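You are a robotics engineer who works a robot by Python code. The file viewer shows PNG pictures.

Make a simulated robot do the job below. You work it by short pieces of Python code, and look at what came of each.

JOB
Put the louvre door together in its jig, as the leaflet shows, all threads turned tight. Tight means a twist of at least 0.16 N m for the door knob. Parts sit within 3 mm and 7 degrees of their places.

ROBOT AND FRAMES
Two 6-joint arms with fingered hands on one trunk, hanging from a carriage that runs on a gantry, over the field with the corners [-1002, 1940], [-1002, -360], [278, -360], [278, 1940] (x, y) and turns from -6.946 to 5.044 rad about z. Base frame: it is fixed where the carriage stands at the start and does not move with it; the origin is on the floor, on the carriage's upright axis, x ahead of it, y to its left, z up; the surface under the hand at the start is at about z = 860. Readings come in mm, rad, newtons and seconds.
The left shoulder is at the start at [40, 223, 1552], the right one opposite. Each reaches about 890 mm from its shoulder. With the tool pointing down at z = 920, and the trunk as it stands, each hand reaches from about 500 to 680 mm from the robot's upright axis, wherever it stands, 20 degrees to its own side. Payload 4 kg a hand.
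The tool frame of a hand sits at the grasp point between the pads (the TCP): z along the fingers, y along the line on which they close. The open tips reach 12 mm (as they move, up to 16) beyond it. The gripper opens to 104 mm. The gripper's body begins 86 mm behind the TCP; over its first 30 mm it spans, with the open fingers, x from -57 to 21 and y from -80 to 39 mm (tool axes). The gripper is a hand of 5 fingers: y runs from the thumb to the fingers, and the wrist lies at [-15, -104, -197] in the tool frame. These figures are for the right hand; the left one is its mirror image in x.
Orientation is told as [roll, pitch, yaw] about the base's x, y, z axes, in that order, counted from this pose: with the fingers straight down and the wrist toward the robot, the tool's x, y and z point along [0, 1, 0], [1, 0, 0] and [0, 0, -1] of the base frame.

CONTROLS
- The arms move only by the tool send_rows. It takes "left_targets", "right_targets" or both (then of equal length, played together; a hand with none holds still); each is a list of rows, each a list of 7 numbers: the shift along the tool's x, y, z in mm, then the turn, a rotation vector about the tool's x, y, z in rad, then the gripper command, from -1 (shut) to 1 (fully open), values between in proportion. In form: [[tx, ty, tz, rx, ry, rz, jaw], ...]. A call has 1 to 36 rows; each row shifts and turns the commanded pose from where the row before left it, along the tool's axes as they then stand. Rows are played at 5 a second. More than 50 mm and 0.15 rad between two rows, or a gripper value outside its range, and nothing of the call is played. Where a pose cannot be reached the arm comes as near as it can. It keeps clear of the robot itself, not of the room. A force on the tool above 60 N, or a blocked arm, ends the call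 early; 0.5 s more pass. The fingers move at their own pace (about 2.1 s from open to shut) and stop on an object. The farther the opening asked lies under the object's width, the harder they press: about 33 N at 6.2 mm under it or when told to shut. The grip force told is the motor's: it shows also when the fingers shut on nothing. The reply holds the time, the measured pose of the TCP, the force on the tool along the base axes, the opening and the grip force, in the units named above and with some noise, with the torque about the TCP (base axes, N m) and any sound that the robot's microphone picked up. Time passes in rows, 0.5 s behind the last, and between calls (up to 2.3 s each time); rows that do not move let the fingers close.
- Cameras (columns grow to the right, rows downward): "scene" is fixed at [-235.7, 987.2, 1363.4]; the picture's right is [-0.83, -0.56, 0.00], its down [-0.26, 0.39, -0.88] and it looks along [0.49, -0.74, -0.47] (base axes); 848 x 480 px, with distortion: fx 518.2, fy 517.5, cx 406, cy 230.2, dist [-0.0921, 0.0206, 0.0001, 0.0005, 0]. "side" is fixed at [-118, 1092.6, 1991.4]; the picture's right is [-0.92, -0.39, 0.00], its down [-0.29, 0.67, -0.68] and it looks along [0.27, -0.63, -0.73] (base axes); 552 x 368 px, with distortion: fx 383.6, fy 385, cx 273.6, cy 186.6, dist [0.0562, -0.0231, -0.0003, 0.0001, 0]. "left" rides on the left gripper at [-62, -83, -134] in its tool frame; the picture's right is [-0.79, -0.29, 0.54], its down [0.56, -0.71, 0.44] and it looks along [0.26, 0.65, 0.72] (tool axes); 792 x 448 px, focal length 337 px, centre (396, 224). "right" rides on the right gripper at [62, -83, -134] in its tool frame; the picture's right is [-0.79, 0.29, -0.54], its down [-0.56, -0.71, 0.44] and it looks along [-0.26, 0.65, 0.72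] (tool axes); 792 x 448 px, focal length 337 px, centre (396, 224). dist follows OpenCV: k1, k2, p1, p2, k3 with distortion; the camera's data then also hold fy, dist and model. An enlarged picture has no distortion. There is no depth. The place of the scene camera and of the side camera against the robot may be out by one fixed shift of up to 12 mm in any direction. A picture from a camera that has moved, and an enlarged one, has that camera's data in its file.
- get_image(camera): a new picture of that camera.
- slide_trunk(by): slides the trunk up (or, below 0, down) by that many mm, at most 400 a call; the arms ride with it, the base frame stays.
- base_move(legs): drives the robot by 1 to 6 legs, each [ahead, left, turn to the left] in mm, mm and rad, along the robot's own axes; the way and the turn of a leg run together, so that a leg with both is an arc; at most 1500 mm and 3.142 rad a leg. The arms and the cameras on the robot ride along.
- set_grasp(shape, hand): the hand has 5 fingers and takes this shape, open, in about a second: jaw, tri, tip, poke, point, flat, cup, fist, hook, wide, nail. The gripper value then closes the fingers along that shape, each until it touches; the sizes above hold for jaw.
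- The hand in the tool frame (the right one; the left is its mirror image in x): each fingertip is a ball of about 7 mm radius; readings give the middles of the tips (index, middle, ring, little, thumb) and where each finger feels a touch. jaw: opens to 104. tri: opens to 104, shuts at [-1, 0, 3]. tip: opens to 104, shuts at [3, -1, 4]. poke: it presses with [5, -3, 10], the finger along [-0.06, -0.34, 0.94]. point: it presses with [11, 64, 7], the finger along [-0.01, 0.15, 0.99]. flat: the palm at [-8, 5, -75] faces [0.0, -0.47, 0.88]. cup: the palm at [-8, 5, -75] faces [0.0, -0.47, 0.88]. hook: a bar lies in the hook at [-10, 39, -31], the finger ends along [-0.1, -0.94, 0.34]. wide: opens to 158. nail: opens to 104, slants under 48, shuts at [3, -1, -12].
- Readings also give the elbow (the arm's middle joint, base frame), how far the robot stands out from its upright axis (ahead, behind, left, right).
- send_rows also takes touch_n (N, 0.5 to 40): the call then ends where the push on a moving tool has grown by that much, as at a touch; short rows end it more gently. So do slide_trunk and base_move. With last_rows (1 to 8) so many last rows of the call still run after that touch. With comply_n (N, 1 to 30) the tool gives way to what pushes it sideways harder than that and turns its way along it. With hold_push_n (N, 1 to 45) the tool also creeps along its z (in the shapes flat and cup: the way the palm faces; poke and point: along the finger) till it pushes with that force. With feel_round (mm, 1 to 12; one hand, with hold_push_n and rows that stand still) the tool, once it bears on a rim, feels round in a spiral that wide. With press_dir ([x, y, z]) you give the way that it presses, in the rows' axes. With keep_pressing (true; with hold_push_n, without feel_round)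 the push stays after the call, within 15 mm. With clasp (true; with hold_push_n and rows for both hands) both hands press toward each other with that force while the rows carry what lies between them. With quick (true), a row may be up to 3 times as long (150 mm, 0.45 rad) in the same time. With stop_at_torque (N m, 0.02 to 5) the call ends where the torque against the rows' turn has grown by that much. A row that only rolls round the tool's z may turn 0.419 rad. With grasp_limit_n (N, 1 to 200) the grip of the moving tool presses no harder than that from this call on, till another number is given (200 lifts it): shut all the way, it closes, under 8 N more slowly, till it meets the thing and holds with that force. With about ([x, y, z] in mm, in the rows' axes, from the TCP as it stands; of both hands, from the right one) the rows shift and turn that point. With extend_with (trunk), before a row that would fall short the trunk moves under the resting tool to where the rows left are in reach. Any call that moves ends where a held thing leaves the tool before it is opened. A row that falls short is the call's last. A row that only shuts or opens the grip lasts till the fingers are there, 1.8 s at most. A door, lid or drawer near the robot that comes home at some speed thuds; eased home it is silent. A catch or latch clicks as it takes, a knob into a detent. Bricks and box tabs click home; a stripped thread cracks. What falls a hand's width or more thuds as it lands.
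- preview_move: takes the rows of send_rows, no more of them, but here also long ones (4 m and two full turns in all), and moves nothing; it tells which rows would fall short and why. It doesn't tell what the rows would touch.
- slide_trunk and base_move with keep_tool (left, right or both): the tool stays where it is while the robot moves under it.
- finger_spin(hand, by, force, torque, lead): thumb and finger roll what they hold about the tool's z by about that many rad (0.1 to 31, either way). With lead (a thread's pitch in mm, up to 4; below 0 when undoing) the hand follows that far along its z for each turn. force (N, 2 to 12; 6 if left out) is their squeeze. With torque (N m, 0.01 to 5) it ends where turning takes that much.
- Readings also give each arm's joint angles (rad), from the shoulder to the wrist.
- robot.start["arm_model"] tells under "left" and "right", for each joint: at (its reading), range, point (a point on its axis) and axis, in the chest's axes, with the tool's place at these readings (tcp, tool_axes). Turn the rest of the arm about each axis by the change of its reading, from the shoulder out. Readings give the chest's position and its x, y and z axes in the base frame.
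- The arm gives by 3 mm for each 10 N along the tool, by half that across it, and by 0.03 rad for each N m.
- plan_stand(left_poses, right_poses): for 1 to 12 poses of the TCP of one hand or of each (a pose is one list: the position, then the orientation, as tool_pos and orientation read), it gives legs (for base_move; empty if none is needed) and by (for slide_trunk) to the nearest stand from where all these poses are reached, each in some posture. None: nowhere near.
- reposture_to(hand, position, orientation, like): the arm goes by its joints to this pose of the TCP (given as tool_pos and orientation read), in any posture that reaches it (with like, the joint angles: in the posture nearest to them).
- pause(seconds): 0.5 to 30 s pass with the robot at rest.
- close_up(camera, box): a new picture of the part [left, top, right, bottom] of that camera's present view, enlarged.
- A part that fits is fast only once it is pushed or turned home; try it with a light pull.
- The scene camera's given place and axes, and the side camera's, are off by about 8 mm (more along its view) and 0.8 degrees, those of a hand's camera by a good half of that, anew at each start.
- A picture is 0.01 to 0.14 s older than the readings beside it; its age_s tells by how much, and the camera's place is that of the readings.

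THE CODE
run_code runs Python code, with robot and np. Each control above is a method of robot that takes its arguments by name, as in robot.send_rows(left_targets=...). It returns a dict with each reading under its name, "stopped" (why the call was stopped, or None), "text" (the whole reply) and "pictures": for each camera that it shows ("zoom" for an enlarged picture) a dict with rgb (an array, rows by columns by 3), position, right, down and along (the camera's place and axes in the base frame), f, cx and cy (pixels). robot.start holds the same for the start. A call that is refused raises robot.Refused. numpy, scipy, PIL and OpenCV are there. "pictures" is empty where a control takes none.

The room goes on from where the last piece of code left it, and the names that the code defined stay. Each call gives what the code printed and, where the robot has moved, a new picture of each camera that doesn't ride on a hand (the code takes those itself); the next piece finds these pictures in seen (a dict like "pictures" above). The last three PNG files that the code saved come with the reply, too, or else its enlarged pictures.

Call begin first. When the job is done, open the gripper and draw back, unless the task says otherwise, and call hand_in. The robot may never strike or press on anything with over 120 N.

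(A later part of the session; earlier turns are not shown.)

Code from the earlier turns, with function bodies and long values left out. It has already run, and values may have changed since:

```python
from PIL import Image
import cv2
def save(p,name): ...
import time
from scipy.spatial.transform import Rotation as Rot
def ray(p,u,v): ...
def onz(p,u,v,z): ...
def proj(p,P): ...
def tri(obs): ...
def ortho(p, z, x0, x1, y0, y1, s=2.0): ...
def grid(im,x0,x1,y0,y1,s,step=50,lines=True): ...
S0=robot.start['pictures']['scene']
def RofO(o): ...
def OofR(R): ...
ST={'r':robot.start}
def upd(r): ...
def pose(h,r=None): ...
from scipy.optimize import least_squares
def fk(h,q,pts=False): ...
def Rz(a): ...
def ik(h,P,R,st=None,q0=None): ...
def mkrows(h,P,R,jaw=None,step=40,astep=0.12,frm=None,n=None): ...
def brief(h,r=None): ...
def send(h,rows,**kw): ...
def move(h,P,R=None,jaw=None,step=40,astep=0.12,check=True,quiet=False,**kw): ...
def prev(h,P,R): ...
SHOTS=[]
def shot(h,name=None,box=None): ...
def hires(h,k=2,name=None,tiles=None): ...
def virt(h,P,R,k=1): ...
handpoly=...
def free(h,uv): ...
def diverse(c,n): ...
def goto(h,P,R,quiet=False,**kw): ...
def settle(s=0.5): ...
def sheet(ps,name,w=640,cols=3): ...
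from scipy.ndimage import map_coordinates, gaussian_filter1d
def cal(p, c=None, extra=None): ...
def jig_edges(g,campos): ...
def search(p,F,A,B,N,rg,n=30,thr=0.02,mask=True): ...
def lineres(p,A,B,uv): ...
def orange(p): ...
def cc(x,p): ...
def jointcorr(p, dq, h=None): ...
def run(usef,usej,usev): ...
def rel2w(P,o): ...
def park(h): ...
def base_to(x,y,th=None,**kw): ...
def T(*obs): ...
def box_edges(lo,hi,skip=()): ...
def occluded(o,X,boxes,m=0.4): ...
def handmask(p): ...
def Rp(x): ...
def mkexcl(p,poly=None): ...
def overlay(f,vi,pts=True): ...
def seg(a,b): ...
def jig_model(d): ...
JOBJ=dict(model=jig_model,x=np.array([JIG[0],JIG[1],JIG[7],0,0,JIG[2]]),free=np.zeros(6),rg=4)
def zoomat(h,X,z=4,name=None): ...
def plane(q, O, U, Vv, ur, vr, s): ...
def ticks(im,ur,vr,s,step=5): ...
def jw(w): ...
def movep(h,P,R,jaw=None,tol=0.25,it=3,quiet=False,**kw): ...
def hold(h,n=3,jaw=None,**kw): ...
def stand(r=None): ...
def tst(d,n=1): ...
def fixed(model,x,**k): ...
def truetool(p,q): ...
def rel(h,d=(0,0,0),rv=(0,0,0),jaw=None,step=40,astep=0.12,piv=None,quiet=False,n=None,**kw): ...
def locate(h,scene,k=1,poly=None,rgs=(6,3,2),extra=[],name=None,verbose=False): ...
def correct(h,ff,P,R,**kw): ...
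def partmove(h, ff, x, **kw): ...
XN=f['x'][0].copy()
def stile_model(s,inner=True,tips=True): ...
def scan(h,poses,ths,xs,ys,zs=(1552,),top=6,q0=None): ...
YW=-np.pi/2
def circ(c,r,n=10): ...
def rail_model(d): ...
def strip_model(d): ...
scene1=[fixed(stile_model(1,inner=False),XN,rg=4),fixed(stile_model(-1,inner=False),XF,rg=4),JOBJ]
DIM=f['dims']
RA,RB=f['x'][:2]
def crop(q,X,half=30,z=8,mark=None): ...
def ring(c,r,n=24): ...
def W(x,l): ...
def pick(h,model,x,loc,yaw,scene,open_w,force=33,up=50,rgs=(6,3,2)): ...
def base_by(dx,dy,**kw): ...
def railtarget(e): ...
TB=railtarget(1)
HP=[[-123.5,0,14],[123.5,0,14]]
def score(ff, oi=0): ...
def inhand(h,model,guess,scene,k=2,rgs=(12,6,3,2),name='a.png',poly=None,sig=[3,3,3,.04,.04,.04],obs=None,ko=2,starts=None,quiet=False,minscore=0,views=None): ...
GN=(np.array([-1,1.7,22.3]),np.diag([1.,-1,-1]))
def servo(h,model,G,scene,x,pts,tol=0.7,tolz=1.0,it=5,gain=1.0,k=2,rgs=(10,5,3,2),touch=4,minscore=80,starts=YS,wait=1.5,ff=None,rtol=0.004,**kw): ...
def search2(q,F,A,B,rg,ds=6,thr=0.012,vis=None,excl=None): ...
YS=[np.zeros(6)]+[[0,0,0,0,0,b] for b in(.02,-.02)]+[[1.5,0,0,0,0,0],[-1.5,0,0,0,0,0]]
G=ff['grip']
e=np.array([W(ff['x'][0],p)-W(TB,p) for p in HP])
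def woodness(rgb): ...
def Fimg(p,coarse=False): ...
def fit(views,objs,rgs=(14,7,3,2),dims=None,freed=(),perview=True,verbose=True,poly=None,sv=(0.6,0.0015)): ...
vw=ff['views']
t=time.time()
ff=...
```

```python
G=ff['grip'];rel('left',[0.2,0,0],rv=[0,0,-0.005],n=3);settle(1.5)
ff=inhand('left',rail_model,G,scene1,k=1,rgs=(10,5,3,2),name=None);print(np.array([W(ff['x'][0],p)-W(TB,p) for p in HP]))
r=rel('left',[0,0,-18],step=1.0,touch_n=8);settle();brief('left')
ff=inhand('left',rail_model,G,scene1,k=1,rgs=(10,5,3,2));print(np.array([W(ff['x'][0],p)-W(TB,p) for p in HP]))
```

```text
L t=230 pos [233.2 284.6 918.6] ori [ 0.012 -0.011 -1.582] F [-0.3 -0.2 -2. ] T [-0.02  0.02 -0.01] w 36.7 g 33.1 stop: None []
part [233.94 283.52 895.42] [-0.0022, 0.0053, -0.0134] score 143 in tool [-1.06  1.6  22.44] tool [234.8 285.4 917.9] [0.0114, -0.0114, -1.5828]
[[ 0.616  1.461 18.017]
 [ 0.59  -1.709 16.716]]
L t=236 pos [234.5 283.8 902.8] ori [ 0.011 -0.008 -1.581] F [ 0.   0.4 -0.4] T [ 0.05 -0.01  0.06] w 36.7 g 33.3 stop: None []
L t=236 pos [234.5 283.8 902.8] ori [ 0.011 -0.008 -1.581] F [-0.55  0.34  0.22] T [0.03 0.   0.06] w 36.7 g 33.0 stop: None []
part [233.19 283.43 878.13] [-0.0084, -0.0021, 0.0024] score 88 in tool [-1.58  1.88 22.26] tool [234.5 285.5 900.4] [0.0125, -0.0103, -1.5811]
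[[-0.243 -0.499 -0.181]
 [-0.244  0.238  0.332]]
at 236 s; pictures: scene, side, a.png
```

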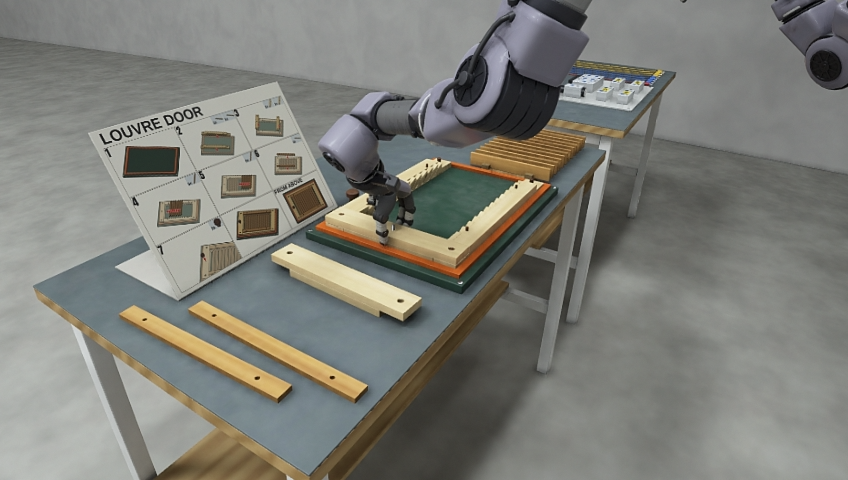

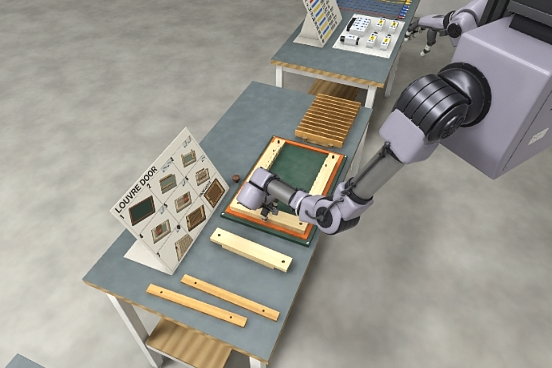

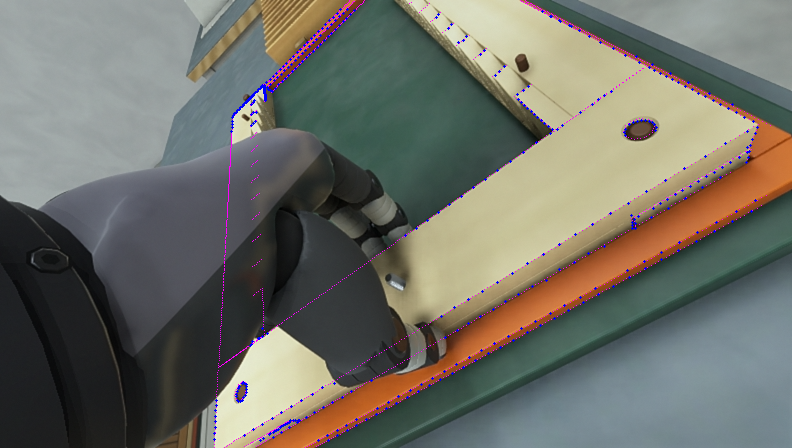

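```python
r=rel('left',[0,0,-4],step=1.0,touch_n=8);settle();brief('left')
hold('left',3,jaw=jw(57));hold('left',3,jaw=jw(70));rel('left',[0,0,75],step=15)
base_by(RA[0]-TB[0],RA[1]-TB[1]);settle(1)
XB=TB.copy();scene2=scene1+[fixed(rail_model,XB,rg=4)]
G=pick('left',rail_model,RA,[0,0,22],YW,scene2,70)
rel('left',[0,0,15],step=5);rel('left',[0,0,60],step=15);rel('left',rv=[0,0,0.048],n=3);settle(1.5)
ff=inhand('left',rail_model,GN,scene2,k=1,rgs=(12,6,3,2));G=ff['grip']
```

```text
L t=238 pos [234.5 283.9 902.7] ori [ 0.011 -0.008 -1.581] F [-0.8 -0.5  0.2] T [0.06 0.   0.04] w 37.1 g 33.1 stop: stopped in row 4 (left hand): the force on the tool changed by as much as was asked; the commanded pose now lies on the row's line, as far along as the tool got []
L t=238 pos [234.5 283.9 902.7] ori [ 0.011 -0.008 -1.581] F [-0.51  0.11  0.35] T [ 0.04 -0.03  0.05] w 37.1 g 33.2 stop: None []
L t=243 pos [233.  283.8 977.7] ori [ 0.013 -0.01  -1.582] F [ 0.4 -0.4 -1. ] T [ 0.02  0.03 -0.03] w 68.0 g 0.1 stop: None []
stand [-318.4    406.5   1551.5     -0.601] None
L t=246 pos [234.7 435.1 932.2] ori [ 0.    -0.006 -1.622] F [ 0.  -0.6  0.2] T [ 0.01  0.   -0.03] w 68.1 g 0.0 stop: None []
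seen tool [236.06 436.05 930.11] [-0.0017, -0.007, -1.6222] n 545
L t=249 pos [237.5 434.8 883.2] ori [ 0.     0.002 -1.616] F [-0.1 -0.1  0.7] T [-0.03  0.   -0.01] w 68.1 g 0.1 stop: None []
seen tool [238.66 435.52 881.99] [-0.0023, -0.0001, -1.6167] n 397
L t=252 pos [236.2 434.1 883.5] ori [ 0.     0.004 -1.616] F [-0.26  0.09  0.05] T [ 0.04 -0.02  0.05] w 37.2 g 32.9 stop: None []
[[-7.9, 21.9, 4.4], [10.0, 22.7, 3.5], None, None, [0.7, -27.0, 2.7]]
L t=253 pos [237.4 433.5 899.3] ori [ 0.     0.002 -1.616] F [ 0.1  0.2 -2.5] T [ 0.02 -0.03 -0.03] w 36.4 g 33.0 stop: None []
L t=254 pos [236.5 433.6 959.3] ori [ 0.     0.004 -1.616] F [ 0.3 -1.3 -2.7] T [-0.01 -0.01  0.03] w 35.9 g 33.0 stop: None []
L t=255 pos [236.1 432.9 958.8] ori [ 0.001  0.006 -1.57 ] F [-0.1  0.  -1.5] T [-0.03  0.03  0.01] w 35.9 g 33.1 stop: None []
part [235.95 434.9  935.59] [0.0038, 0.0023, 0.0047] score 140 in tool [-0.8   0.16 21.9 ] tool [236.7 435.  957.5] [0.0018, 0.0036, -1.5688]
at 257 s; pictures: scene, side, a.png
```

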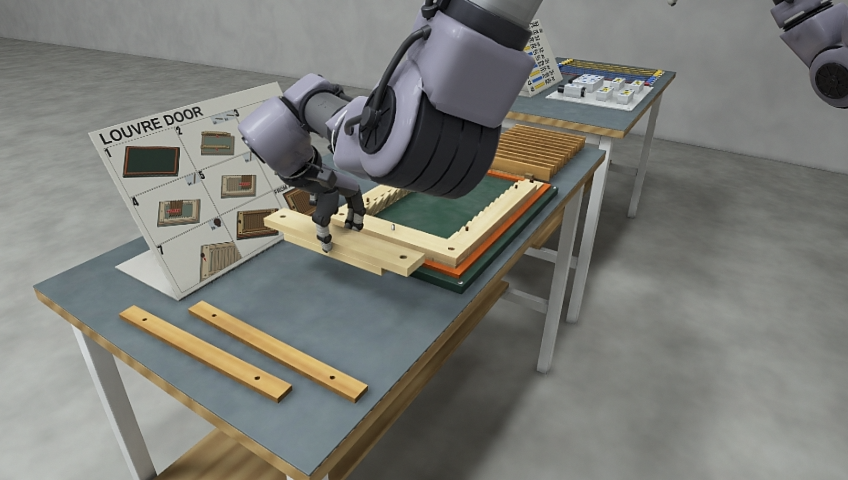

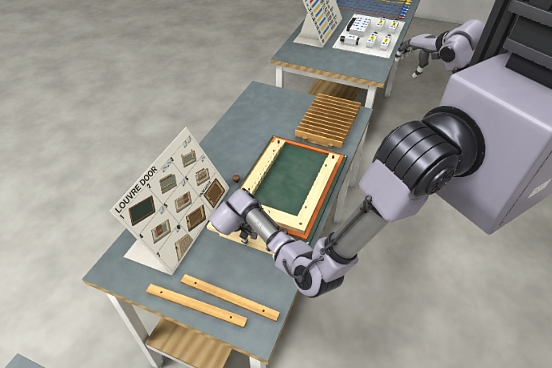

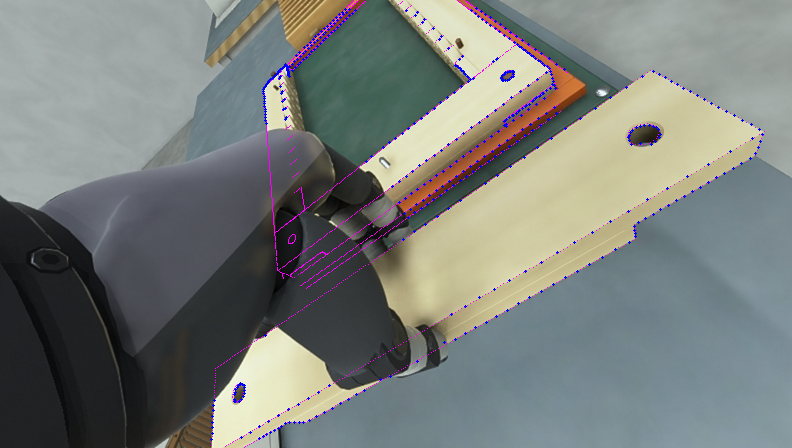

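```python
TA=railtarget(-1);print(TA)
base_by(TA[0]-ff['x'][0][0],TA[1]-ff['x'][0][1]);settle(2)
ff=inhand('left',rail_model,G,scene2,k=1,rgs=(12,6,3,2),name=None);G=ff['grip']
ff=servo('left',rail_model,G,scene2,TA+[0,-0.4,18,0,0,0],HP,ff=ff,tol=1.0,tolz=1.5,minscore=110,rgs=(16,8,4,2),it=4,starts=None);G=ff['grip']
```

```text
[ 233.096 -106.326  878.05     0.       0.      -0.001]
stand [-318.3   -131.4   1551.3     -0.601] None
part [ 238.13 -104.36  935.89] [0.0036, 0.0042, -0.0051] score 137 in tool [-0.44  0.05 21.92] tool [ 238.5 -104.4  957.8] [0.0021, 0.0027, -1.5714]
0 err [[5.1, 2.9, 40.4], [5.1, 1.8, 39.3]] rot [4.0, 4.0, -5.0] tool [2.0, 3.0, -1571.0] sc 137
1 err [[0.3, 1.9, -0.6], [0.3, 1.4, -1.8]] rot [6.0, 5.0, -2.0] tool [1.0, 4.0, -1569.0] sc 135
2 err [[0.4, 0.8, 2.1], [0.4, -0.4, 1.4]] rot [7.0, 3.0, -5.0] tool [3.0, 4.0, -1572.0] sc 137
3 err [[0.2, 0.6, 0.7], [0.2, -0.6, -0.3]] rot [10.0, 4.0, -5.0] tool [2.0, 7.0, -1572.0] sc 134
at 271 s; pictures: scene, side, a.png
```

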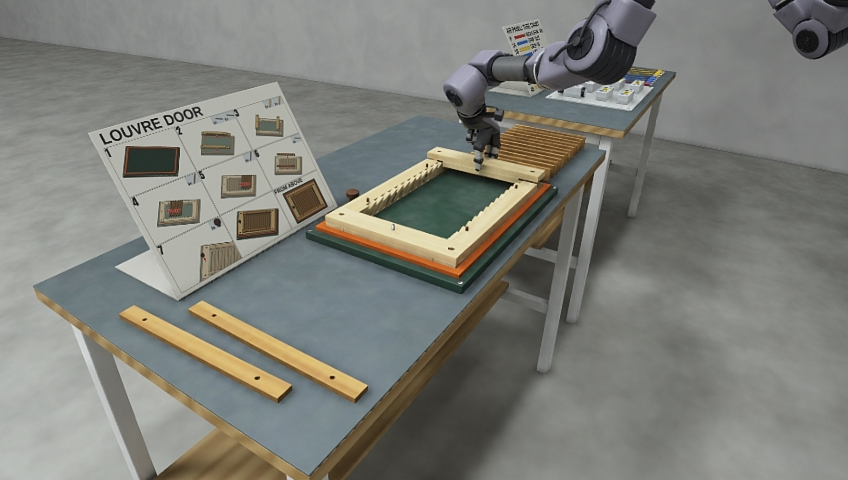

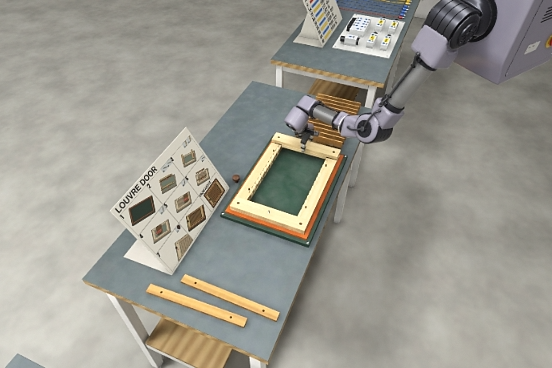

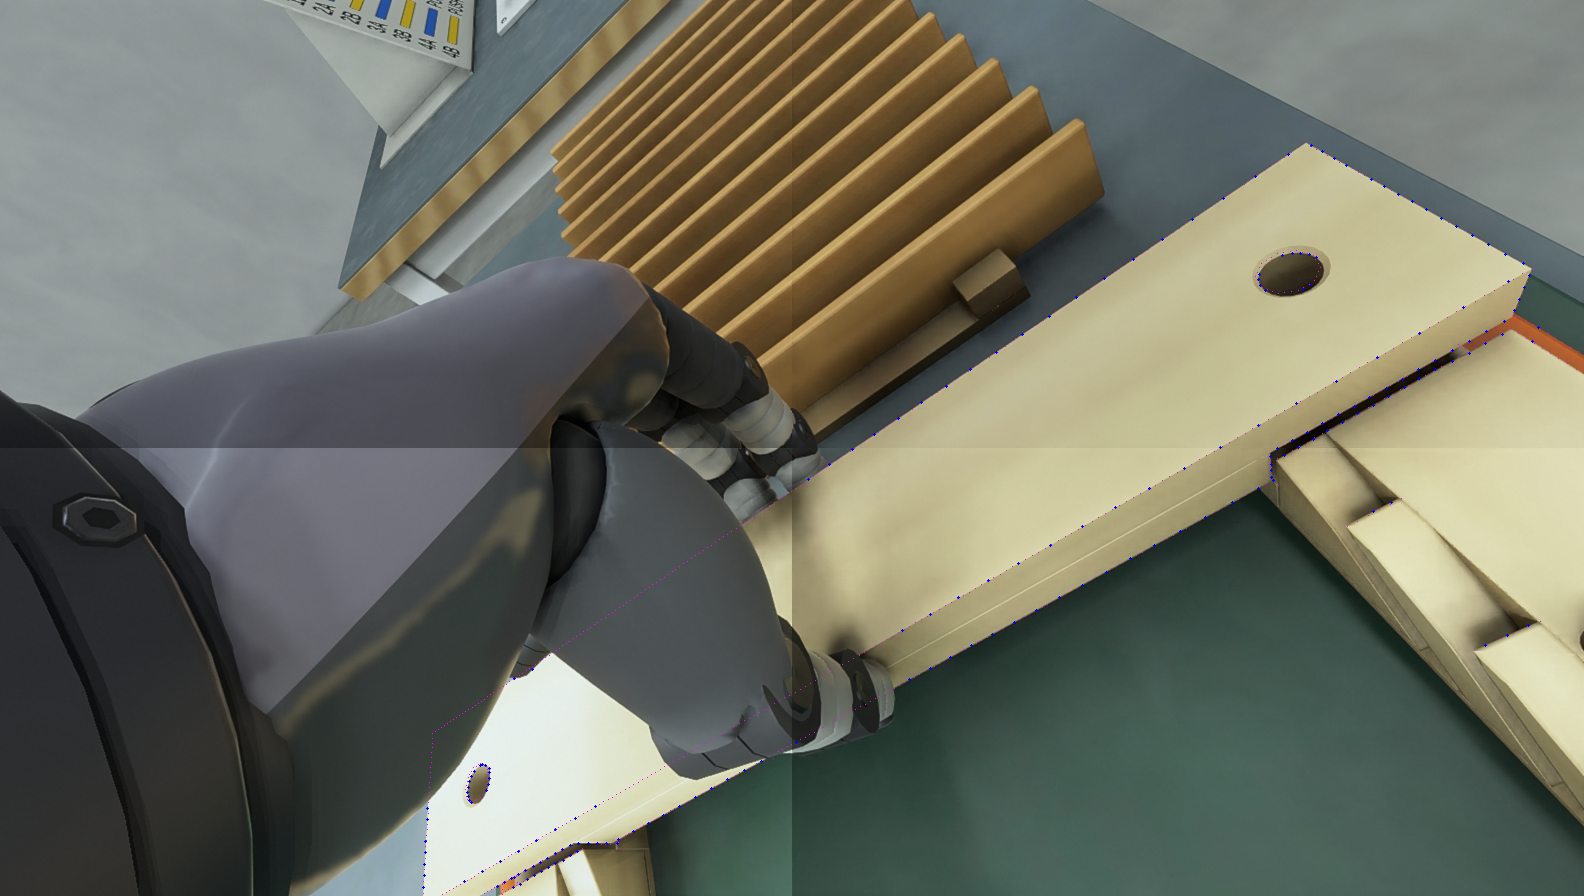

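```python
r=rel('left',[0,-0.3,-20],step=1.0,touch_n=8);settle();brief('left')
ff=inhand('left',rail_model,G,scene2,k=1,rgs=(10,5,3,2));print(np.array([W(ff['x'][0],p)-W(TA,p) for p in HP]))
```

```text
L t=276 pos [ 232.4 -107.3  901. ] ori [ 0.003  0.006 -1.571] F [ 0.3  1.  -1.4] T [0.   0.03 0.  ] w 35.8 g 33.2 stop: stopped in row 21 (left hand): the force on the tool changed by as much as was asked; the commanded pose now lies on the row's line, as far along as the tool got []
L t=276 pos [ 232.4 -107.3  901. ] ori [ 0.003  0.006 -1.571] F [ 0.18  1.03 -1.65] T [-0.01 -0.01 -0.01] w 35.8 g 33.2 stop: None []
part [ 232.94 -105.53  878.57] [0.0064, 0.001, -0.0005] score 111 in tool [-0.65  0.01 21.89] tool [ 233.5 -105.6  900.5] [0.0028, 0.0048, -1.5705]
[[-0.141  0.697  0.641]
 [-0.141  0.72   0.403]]
at 276 s; pictures: scene, side, a.png
```

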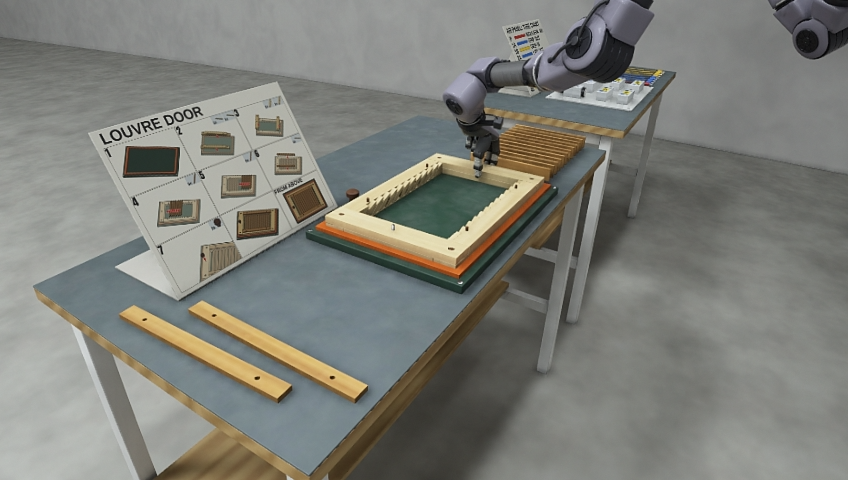

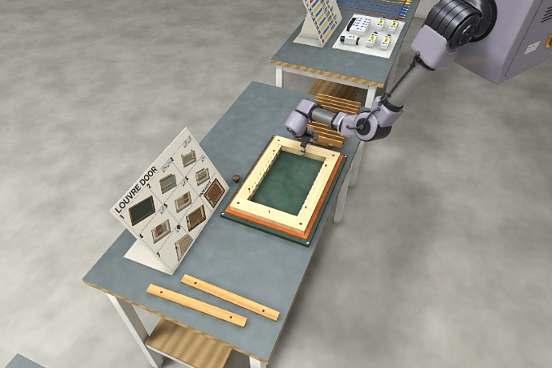

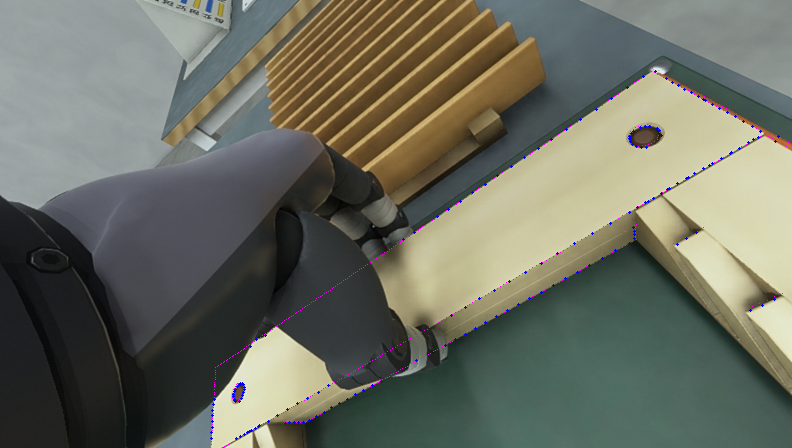

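```python
rel('left',[0,0,-1.2],n=2);hold('left',3,jaw=jw(57));hold('left',3,jaw=jw(70));rel('left',[0,0,80],step=15)
def TR(tilt,yaw=YW,side=0): return Rot.from_euler('xy',[tilt,side]).as_matrix()@RofO([0,0,yaw])
V=[]
for P,R in (([250,-20,1080],TR(0.5,YW,0.0)),([280,-150,1060],TR(0.45,YW,0.15)),([230,-170,1020],TR(0,YW)),([230,-230,1080],TR(0.3,-1.0))):
    print(ik('left',P,R))
    if goto('left',P,R) is None: continue
    settle();V.append(hires('left',2))
sheet(V,'a.png',900,2)
```

```text
L t=277 pos [ 232.6 -107.4  900.7] ori [ 0.001  0.006 -1.571] F [-1.8  1.3  2.5] T [-0.03 -0.01 -0.05] w 35.8 g 33.6 stop: None []
L t=282 pos [ 232.3 -108.3  980. ] ori [ 0.003  0.006 -1.571] F [-0.8  0.2 -0.3] T [0.01 0.   0.03] w 70.4 g 0.1 stop: None []
(array([ 0.121,  0.442,  0.   ,  1.76 ,  0.574, -1.768, -0.858]), np.float64(3.930023948108427e-13), np.float64(0.23919993363094294))
L t=284 pos [ 249.1  -19.  1079.8] ori [ 0.006  0.498 -1.566] F [-0.6  0.5  0.6] T [-0.03  0.01  0.  ] w 70.1 g 0.0 stop: None []
(array([ 0.499,  0.157,  0.   ,  1.245,  0.389, -1.766, -0.96 ]), np.float64(2.5357134900718497e-13), np.float64(0.24153511339707023))
L t=285 pos [ 281.4 -149.4 1059. ] ori [-0.174  0.454 -1.647] F [-0.1  0.2 -1.2] T [ 0.03  0.01 -0.04] w 70.1 g 0.0 stop: None []
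(array([ 0.123,  0.269,  0.   ,  1.612,  0.799, -1.358, -0.973]), np.float64(6.220315637654171e-12), np.float64(0.6494999167621083))
L t=287 pos [ 229.4 -170.5 1021.8] ori [ 0.    -0.006 -1.575] F [0.6 0.6 0.7] T [-0.03 -0.02 -0.01] w 70.1 g 0.0 stop: None []
(array([ 0.238, -0.155,  0.   ,  1.655, -0.132, -1.472, -0.463]), np.float64(1.7211839184631247e-13), np.float64(0.24675653328211652))
L t=289 pos [ 230.  -229.5 1077.6] ori [ 0.164  0.253 -0.977] F [-0.8 -0.3  0.5] T [-0.01 -0.02 -0.04] w 70.1 g 0.1 stop: None []
at 290 s; pictures: scene, side, a.png
```

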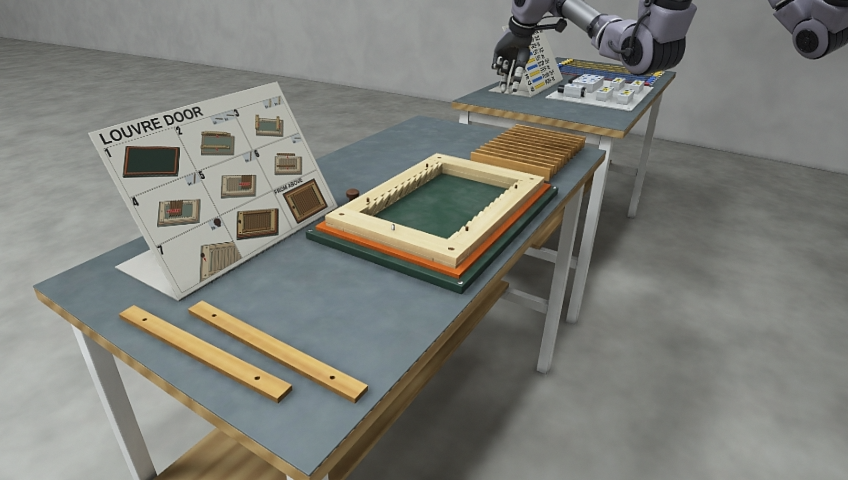

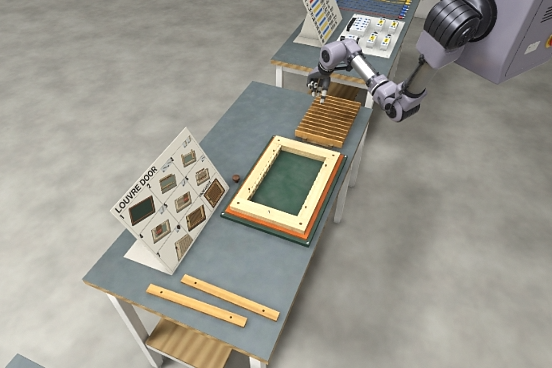

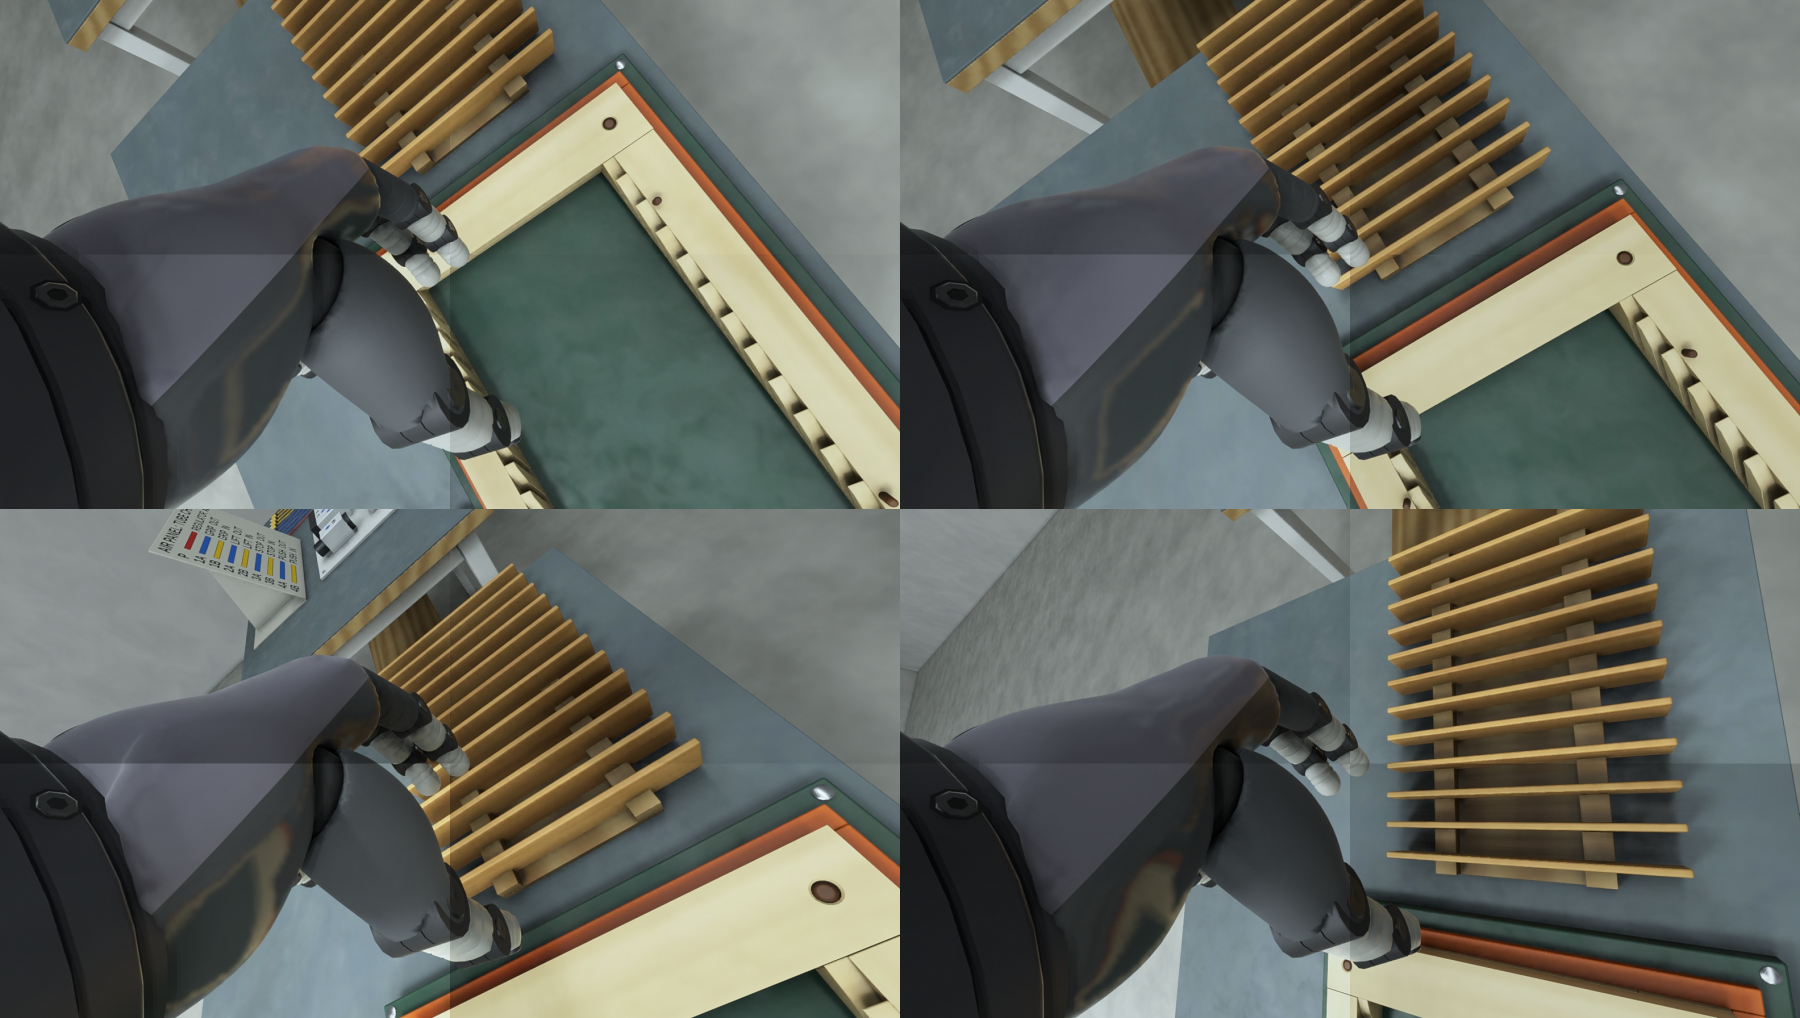

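```python
XA=TA.copy();scene3=scene1+[fixed(rail_model,XB,rg=4),fixed(rail_model,XA,rg=4)]
Q=[cal(p) for p in V];k=1584/900
def T(*obs): 
    X,e=tri([(Q[i],(u-900*(i%2))*k,(v-509*(i//2))*k) for i,u,v in obs]);return X.round(1),e.round(1)
print('top near',T((0,549,30),(1,1548,149),(2,697,740),(3,1692,873)),'top far',T((1,1336,286),(3,1388,855)),'bot near',T((0,555,51),(2,703,765)))
print('2nd',T((1,1527,124),(2,668,714),(3,1688,828)),'last',T((2,513,566),(2,513,566),(1,1548,149)))
def slat_model(d):
    L,W_,T_=d['aL']/2,d['aW']/2,d['aT']/2
    E=[e for e in box_edges([-L,-T_,-W_],[L,T_,W_])]
    return E,[([-L,-T_,-W_],[L,T_,W_])]
def rack_model(ks):
    def m(d):
        E=[];B=[];L,W_,T_=d['aL']/2,d['aW'],d['aT']/2
        for k in ks:
            y=-k*d['aP'];E+=[seg([-L+2,y+s*T_,W_],[L-2,y+s*T_,W_]) for s in(1,-1)]
            for e in(1,-1): E+=[seg([e*L,y-T_*0.6,W_],[e*L,y+T_*0.6,W_])]+[seg([e*L,y+s*T_,2],[e*L,y+s*T_,W_-2]) for s in(1,-1)]+[seg([e*(L-2),y+s*T_,0],[e*(L-38),y+s*T_,0]) for s in(1,-1)]
            B.append(([-L,y-T_,0],[L,y+T_,W_]))
        return E,B
    return m
```

```text
top near (array([  99.6, -210.3,  900.8]), array([1.3, 2. , 0.6, 1.4])) top far (array([ 316. , -207.8,  897.2]), array([1.8, 1.8])) bot near (array([ 101.1, -204.9,  875.3]), array([0.2, 0.2]))
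2nd (array([  98.9, -238.7,  898.6]), array([1.6, 1.5, 1.7])) last (array([ 168.1, -167. , 1107.1]), array([11.5, 11.5, 23.1]))
at 290 s; pictures: none, as the robot has not moved
```

```python
DIM.update(aL=219,aW=33,aT=6,aP=28)
objs=[dict(model=rack_model(range(12)),x=np.array([208,-208.5,866,0,0,0]),free=[1,1,1,0,0,1])]+scene3
f=fit(V+[SHOTS[6]],objs,dims=DIM,freed=['aL','aW','aT','aP'],rgs=(8,5,3,2,2),sv=(1,0.002),poly=handpoly);DIM=f['dims'];RK=f['x'][0]
Image.fromarray(overlay(f,3)[:,700:]).save('a.png');Image.fromarray(overlay(f,4)[700:1792,:1300]).save('b.png')
f2=fit(V[:3],[dict(model=stile_model(1,inner=False),x=XN,free=[1,1,0,0,0,1]),dict(model=rail_model,x=XA,free=[1,1,1,1,1,1]),JOBJ],dims=DIM,rgs=(3,2),sv=(1,0.002),poly=handpoly)
```

```text
pts 4826 med 0.17 {'aL': 219.38, 'aW': 32.3, 'aT': 5.2, 'aP': 28.49}
 obj 0 [ 207.92 -210.37  866.62] [0.0, 0.0, -0.0002] n 3909
 view corr [[1.6, 0.5, -0.9, -1.7, -0.3, -2.0], [-0.2, -1.5, -1.0, -0.6, -0.6, 1.1], [0.8, 0.4, -1.1, -1.3, -0.4, 0.1], [0.2, 0.0, 0.7, 0.9, -1.2, 0.1], [2.5, 2.9, -0.7, -3.1, 0.7, -1.9]]
pts 599 med 0.12 {}
 obj 0 [115.77  88.87 878.05] [0.0, 0.0, -0.0031] n 117
 obj 1 [ 232.85 -106.1   878.43] [0.0086, -0.0002, -0.0013] n 288
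 view corr [[1.1, 0.8, -0.6, -0.7, 1.4, -1.4], [-0.4, -0.8, -1.2, 1.5, -0.1, 0.8], [0.2, -0.4, -0.6, -0.1, 0.4, -0.5]]
at 290 s; pictures: a.png, b.png
```

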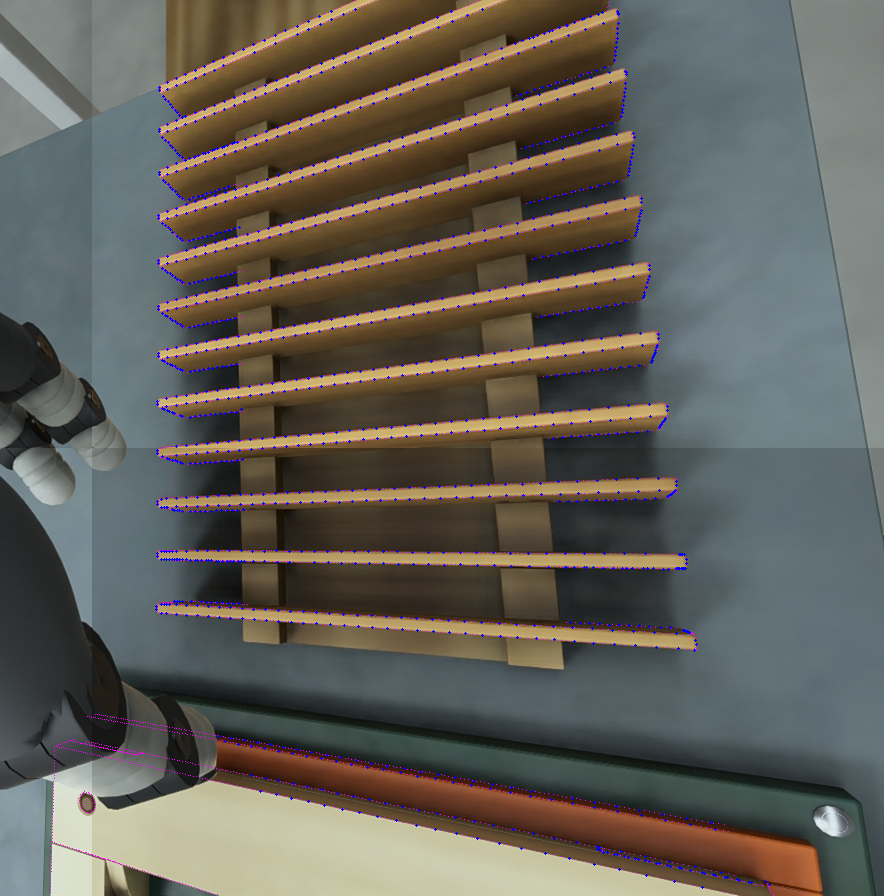

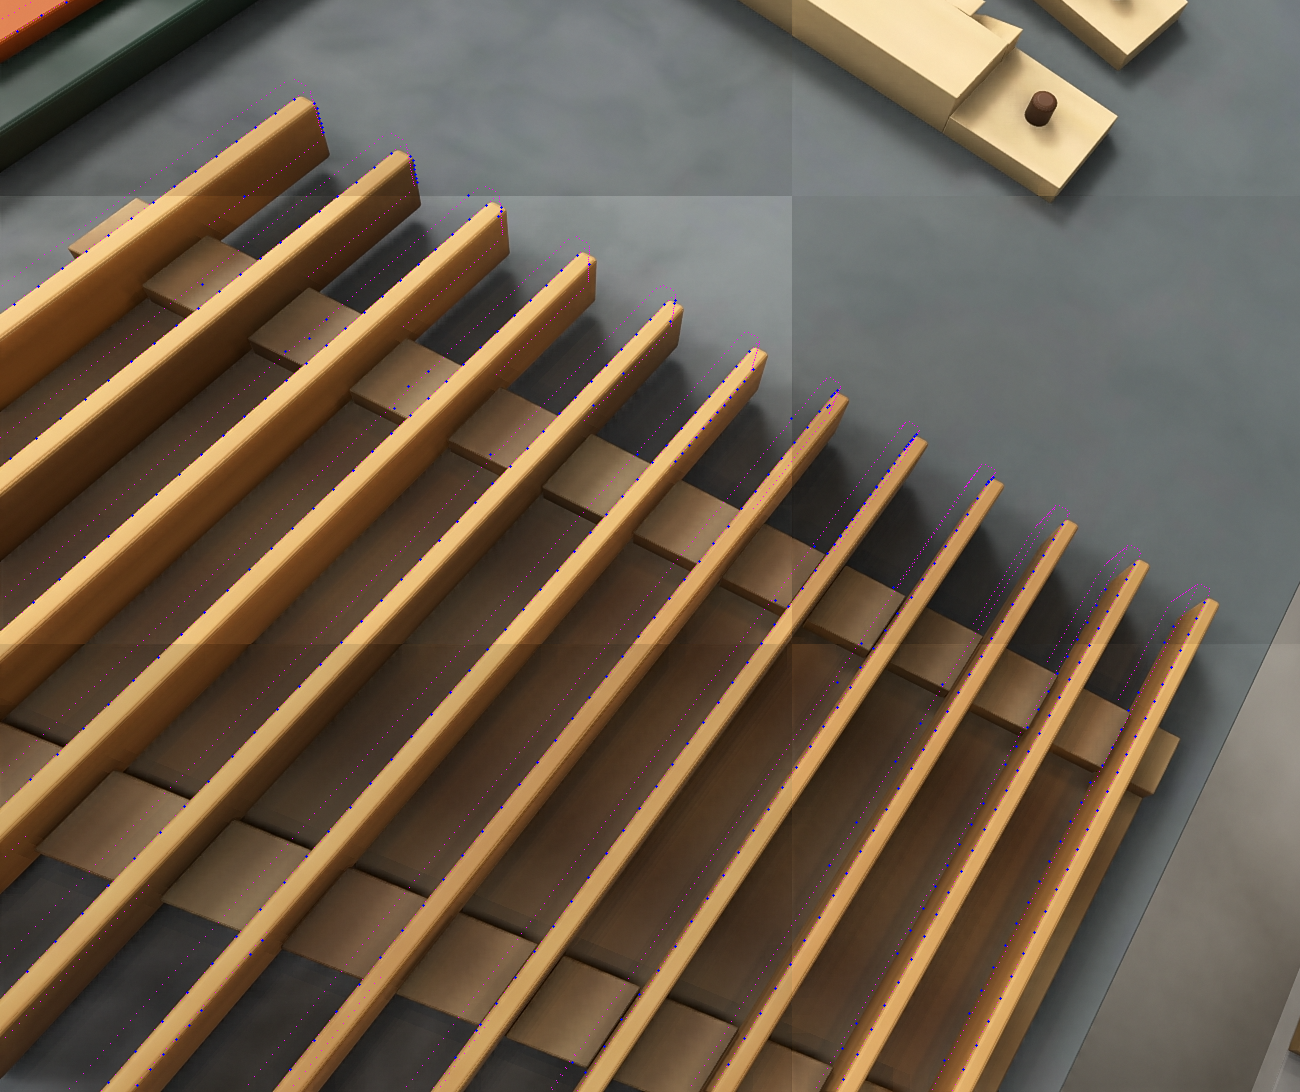

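```python
objs=[dict(model=rack_model(range(12)),x=RK,free=[1,1,1,0,0,1])]+scene3
f=fit(V,objs,dims=DIM,freed=['aL','aW','aT','aP'],rgs=(6,3,2,2),sv=(1,0.002),poly=handpoly);DIM=f['dims'];RK=f['x'][0]
Image.fromarray(overlay(f,0)[:,600:]).save('a.png');Image.fromarray(overlay(f,2)[:,600:]).save('b.png')
f3=fit([SHOTS[6]],[fixed(rack_model(range(12)),RK),JOBJ],dims=DIM,rgs=(6,3,2),sv=(1,0.002),poly=handpoly)
Image.fromarray(overlay(f3,0)[700:1792,:1300]).save('c.png')
```

```text
pts 4334 med 0.17 {'aL': 219.54, 'aW': 32.31, 'aT': 5.21, 'aP': 28.52}
 obj 0 [ 207.85 -210.44  866.43] [0.0, 0.0, -0.0002] n 3453
 view corr [[1.7, 0.6, -0.9, -1.4, -0.4, -2.0], [-0.2, -1.5, -1.1, -0.3, -0.7, 1.1], [0.9, 0.5, -1.1, -0.8, -0.4, 0.0], [0.1, -0.2, 0.4, 0.8, -1.0, 0.3]]
pts 979 med 0.23 {}
 view corr [[0.3, -0.1, 0.1, -0.8, 0.0, 1.7]]
at 290 s; pictures: a.png, b.png, c.png
```

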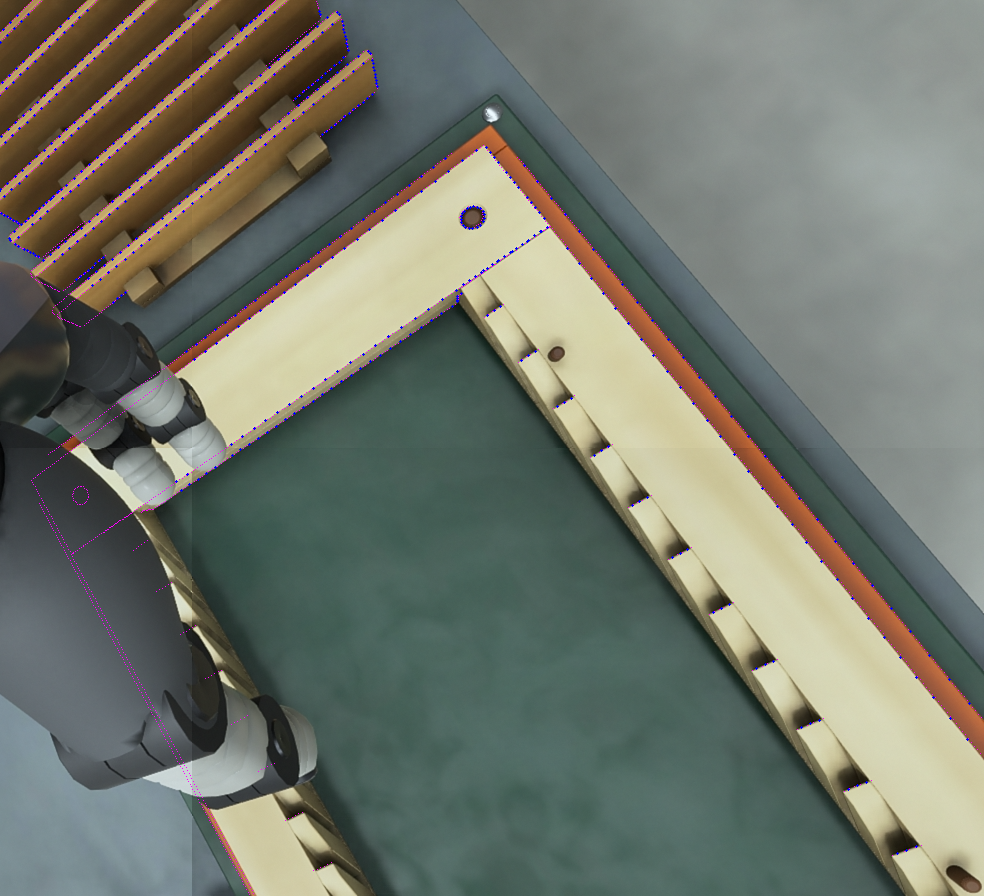

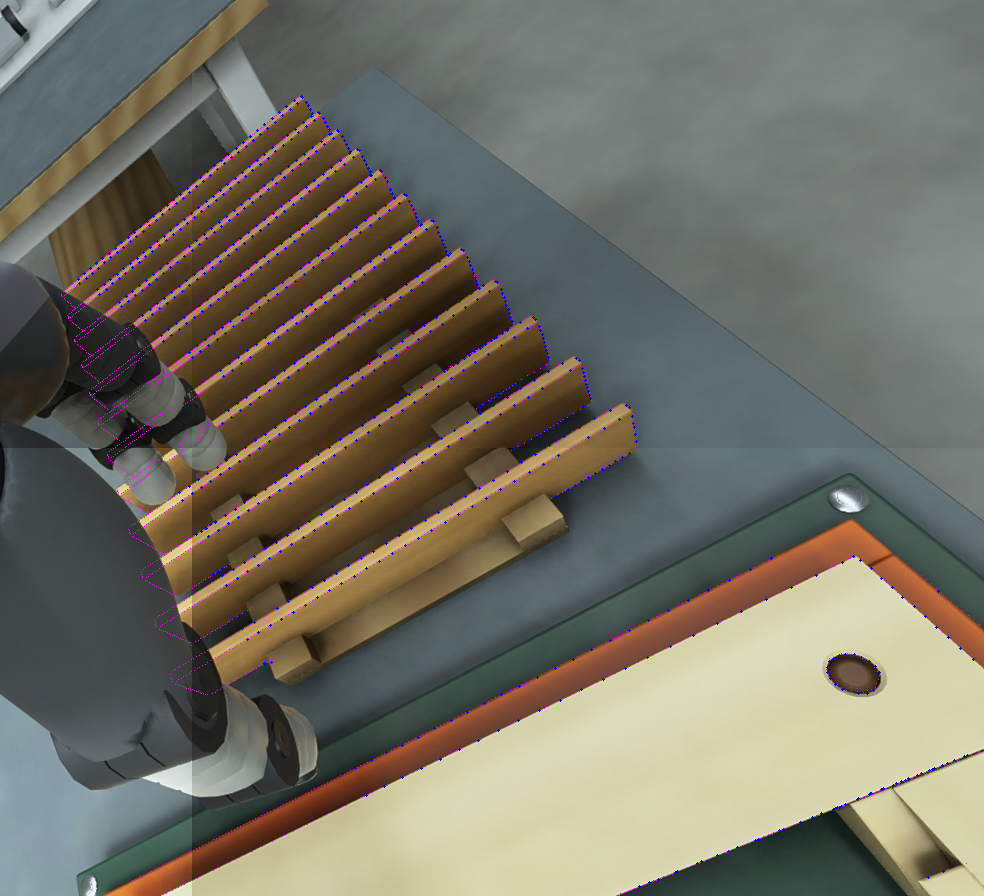

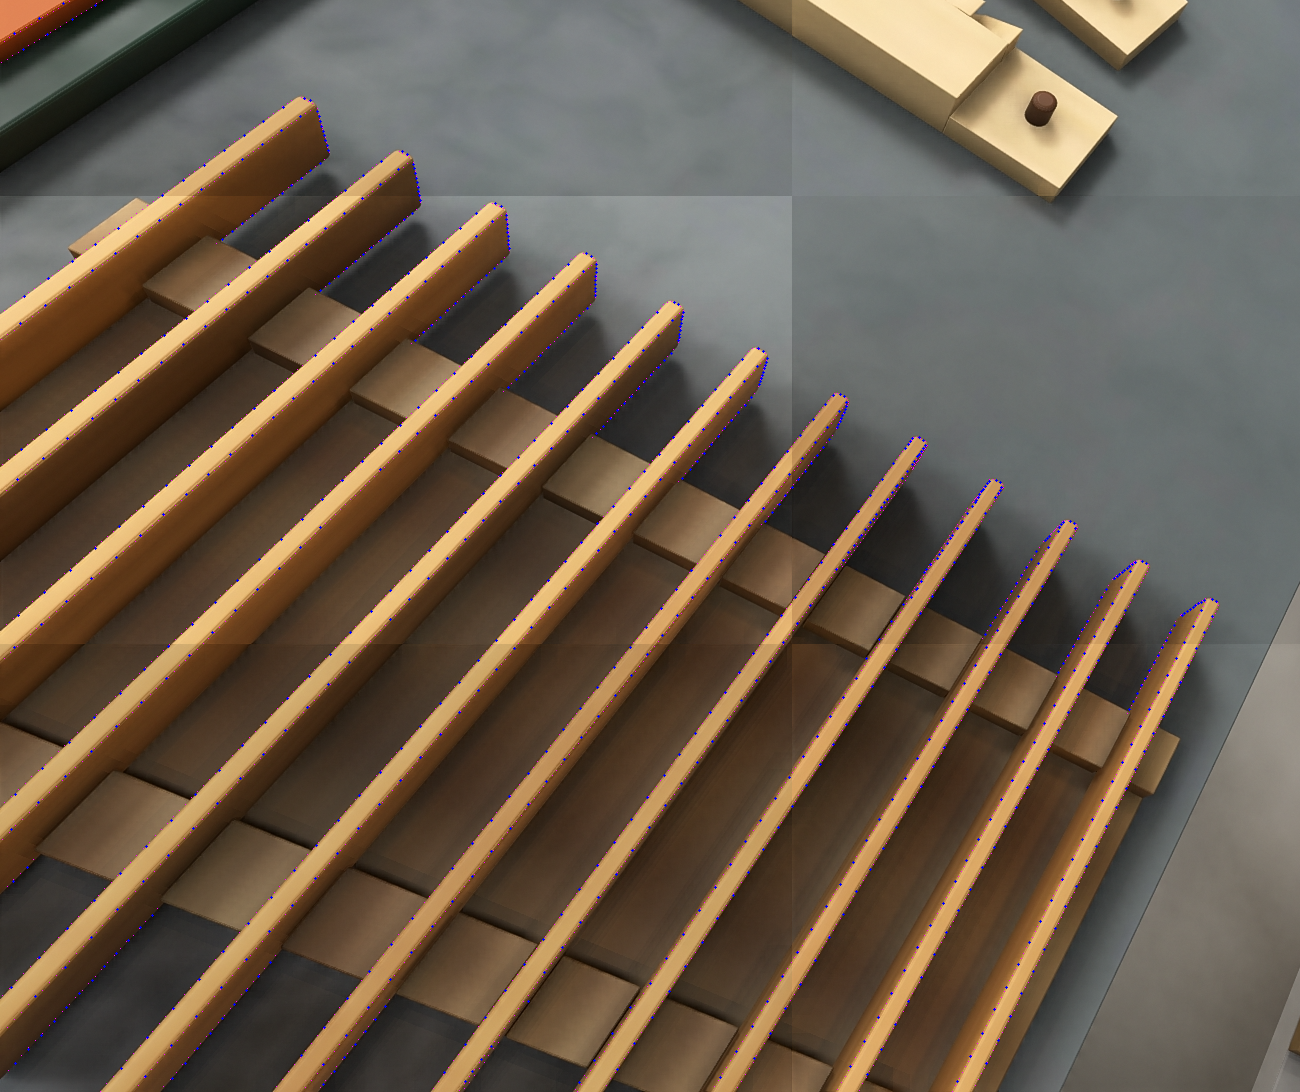

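```python
P=np.array([240,40,1060.]);d=S0['position']-P;d/=np.linalg.norm(d)
xa=d;ya=np.cross([0,0,-1],xa);ya/=np.linalg.norm(ya);za=np.cross(xa,ya);R=np.array([xa,ya,za]).T;print(OofR(R),ik('left',P,R))
r=goto('left',[240,-100,1080],[0,0,-0.5]);r=goto('left',P,R)
ims=[];TIPS={}
def sideview(h,lab):
    P,R=pose(h);u,v=proj(S0,P+R@[0,-10,-50])[0]
    z=robot.close_up(camera='scene',box=[int(u-70),int(v-40),int(u+71),int(v+40)])['pictures']['zoom']
    return z
if r:
  for sh in('tri','tip','nail','jaw'):
    upd(robot.set_grasp(shape=sh,hand='left'));hold('left',4,jaw=jw(8));settle(1);z=sideview('left',sh);P,R=pose('left');tips=np.array(ST['r']['left_fingertips']);TIPS[sh]=tips
    print(sh,tips.tolist(),ST['r']['left_width']);ims.append(plane(z,P,R[:,1],-R[:,2],(-100,80),(-30,130),4))
  Image.fromarray(np.vstack([np.hstack([ticks(i,(-100,80),(-30,130),4,10) for i in ims[k:k+2]]) for k in(0,2)])).save('a.png')
```

```text
[0.279 0.    0.465] (array([-0.098,  0.241,  0.   ,  1.759, -0.45 , -1.566,  0.988]), np.float64(3.8717712948141175e-13), np.float64(0.4410784725615722))
L t=291 pos [ 241.7 -100.  1082.6] ori [-0.001 -0.004 -0.501] F [-0.1  0.1 -0.3] T [ 0.01 -0.02  0.01] w 70.1 g 0.0 stop: None []
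L t=293 pos [ 238.1   40.1 1060. ] ori [ 0.283 -0.002  0.471] F [ 0.3 -0.3  0.6] T [ 0.    0.   -0.03] w 70.1 g 0.2 stop: None []
tri [[-5.7, 11.1, 4.1], [10.1, 10.9, 4.0], [26.1, -7.8, -54.7], [42.0, -9.5, -62.1], [0.3, -12.8, 3.0]] 8.5
tip [[-5.6, 10.4, 4.4], [9.8, -3.4, -46.6], [26.1, -7.8, -54.7], [42.0, -9.5, -62.1], [-0.4, -11.9, 2.7]] 7.9
nail [[-6.9, 9.7, -12.0], [9.8, -3.4, -46.6], [26.1, -7.8, -54.7], [42.0, -9.5, -62.1], [-0.7, -12.2, -13.8]] 8.0
jaw [[-5.5, 11.2, 3.1], [10.5, 11.3, 4.2], [27.2, 12.5, 1.0], [46.1, 12.3, -12.3], [0.0, -13.1, 3.0]] 7.3
at 313 s; pictures: scene, side, a.png
```

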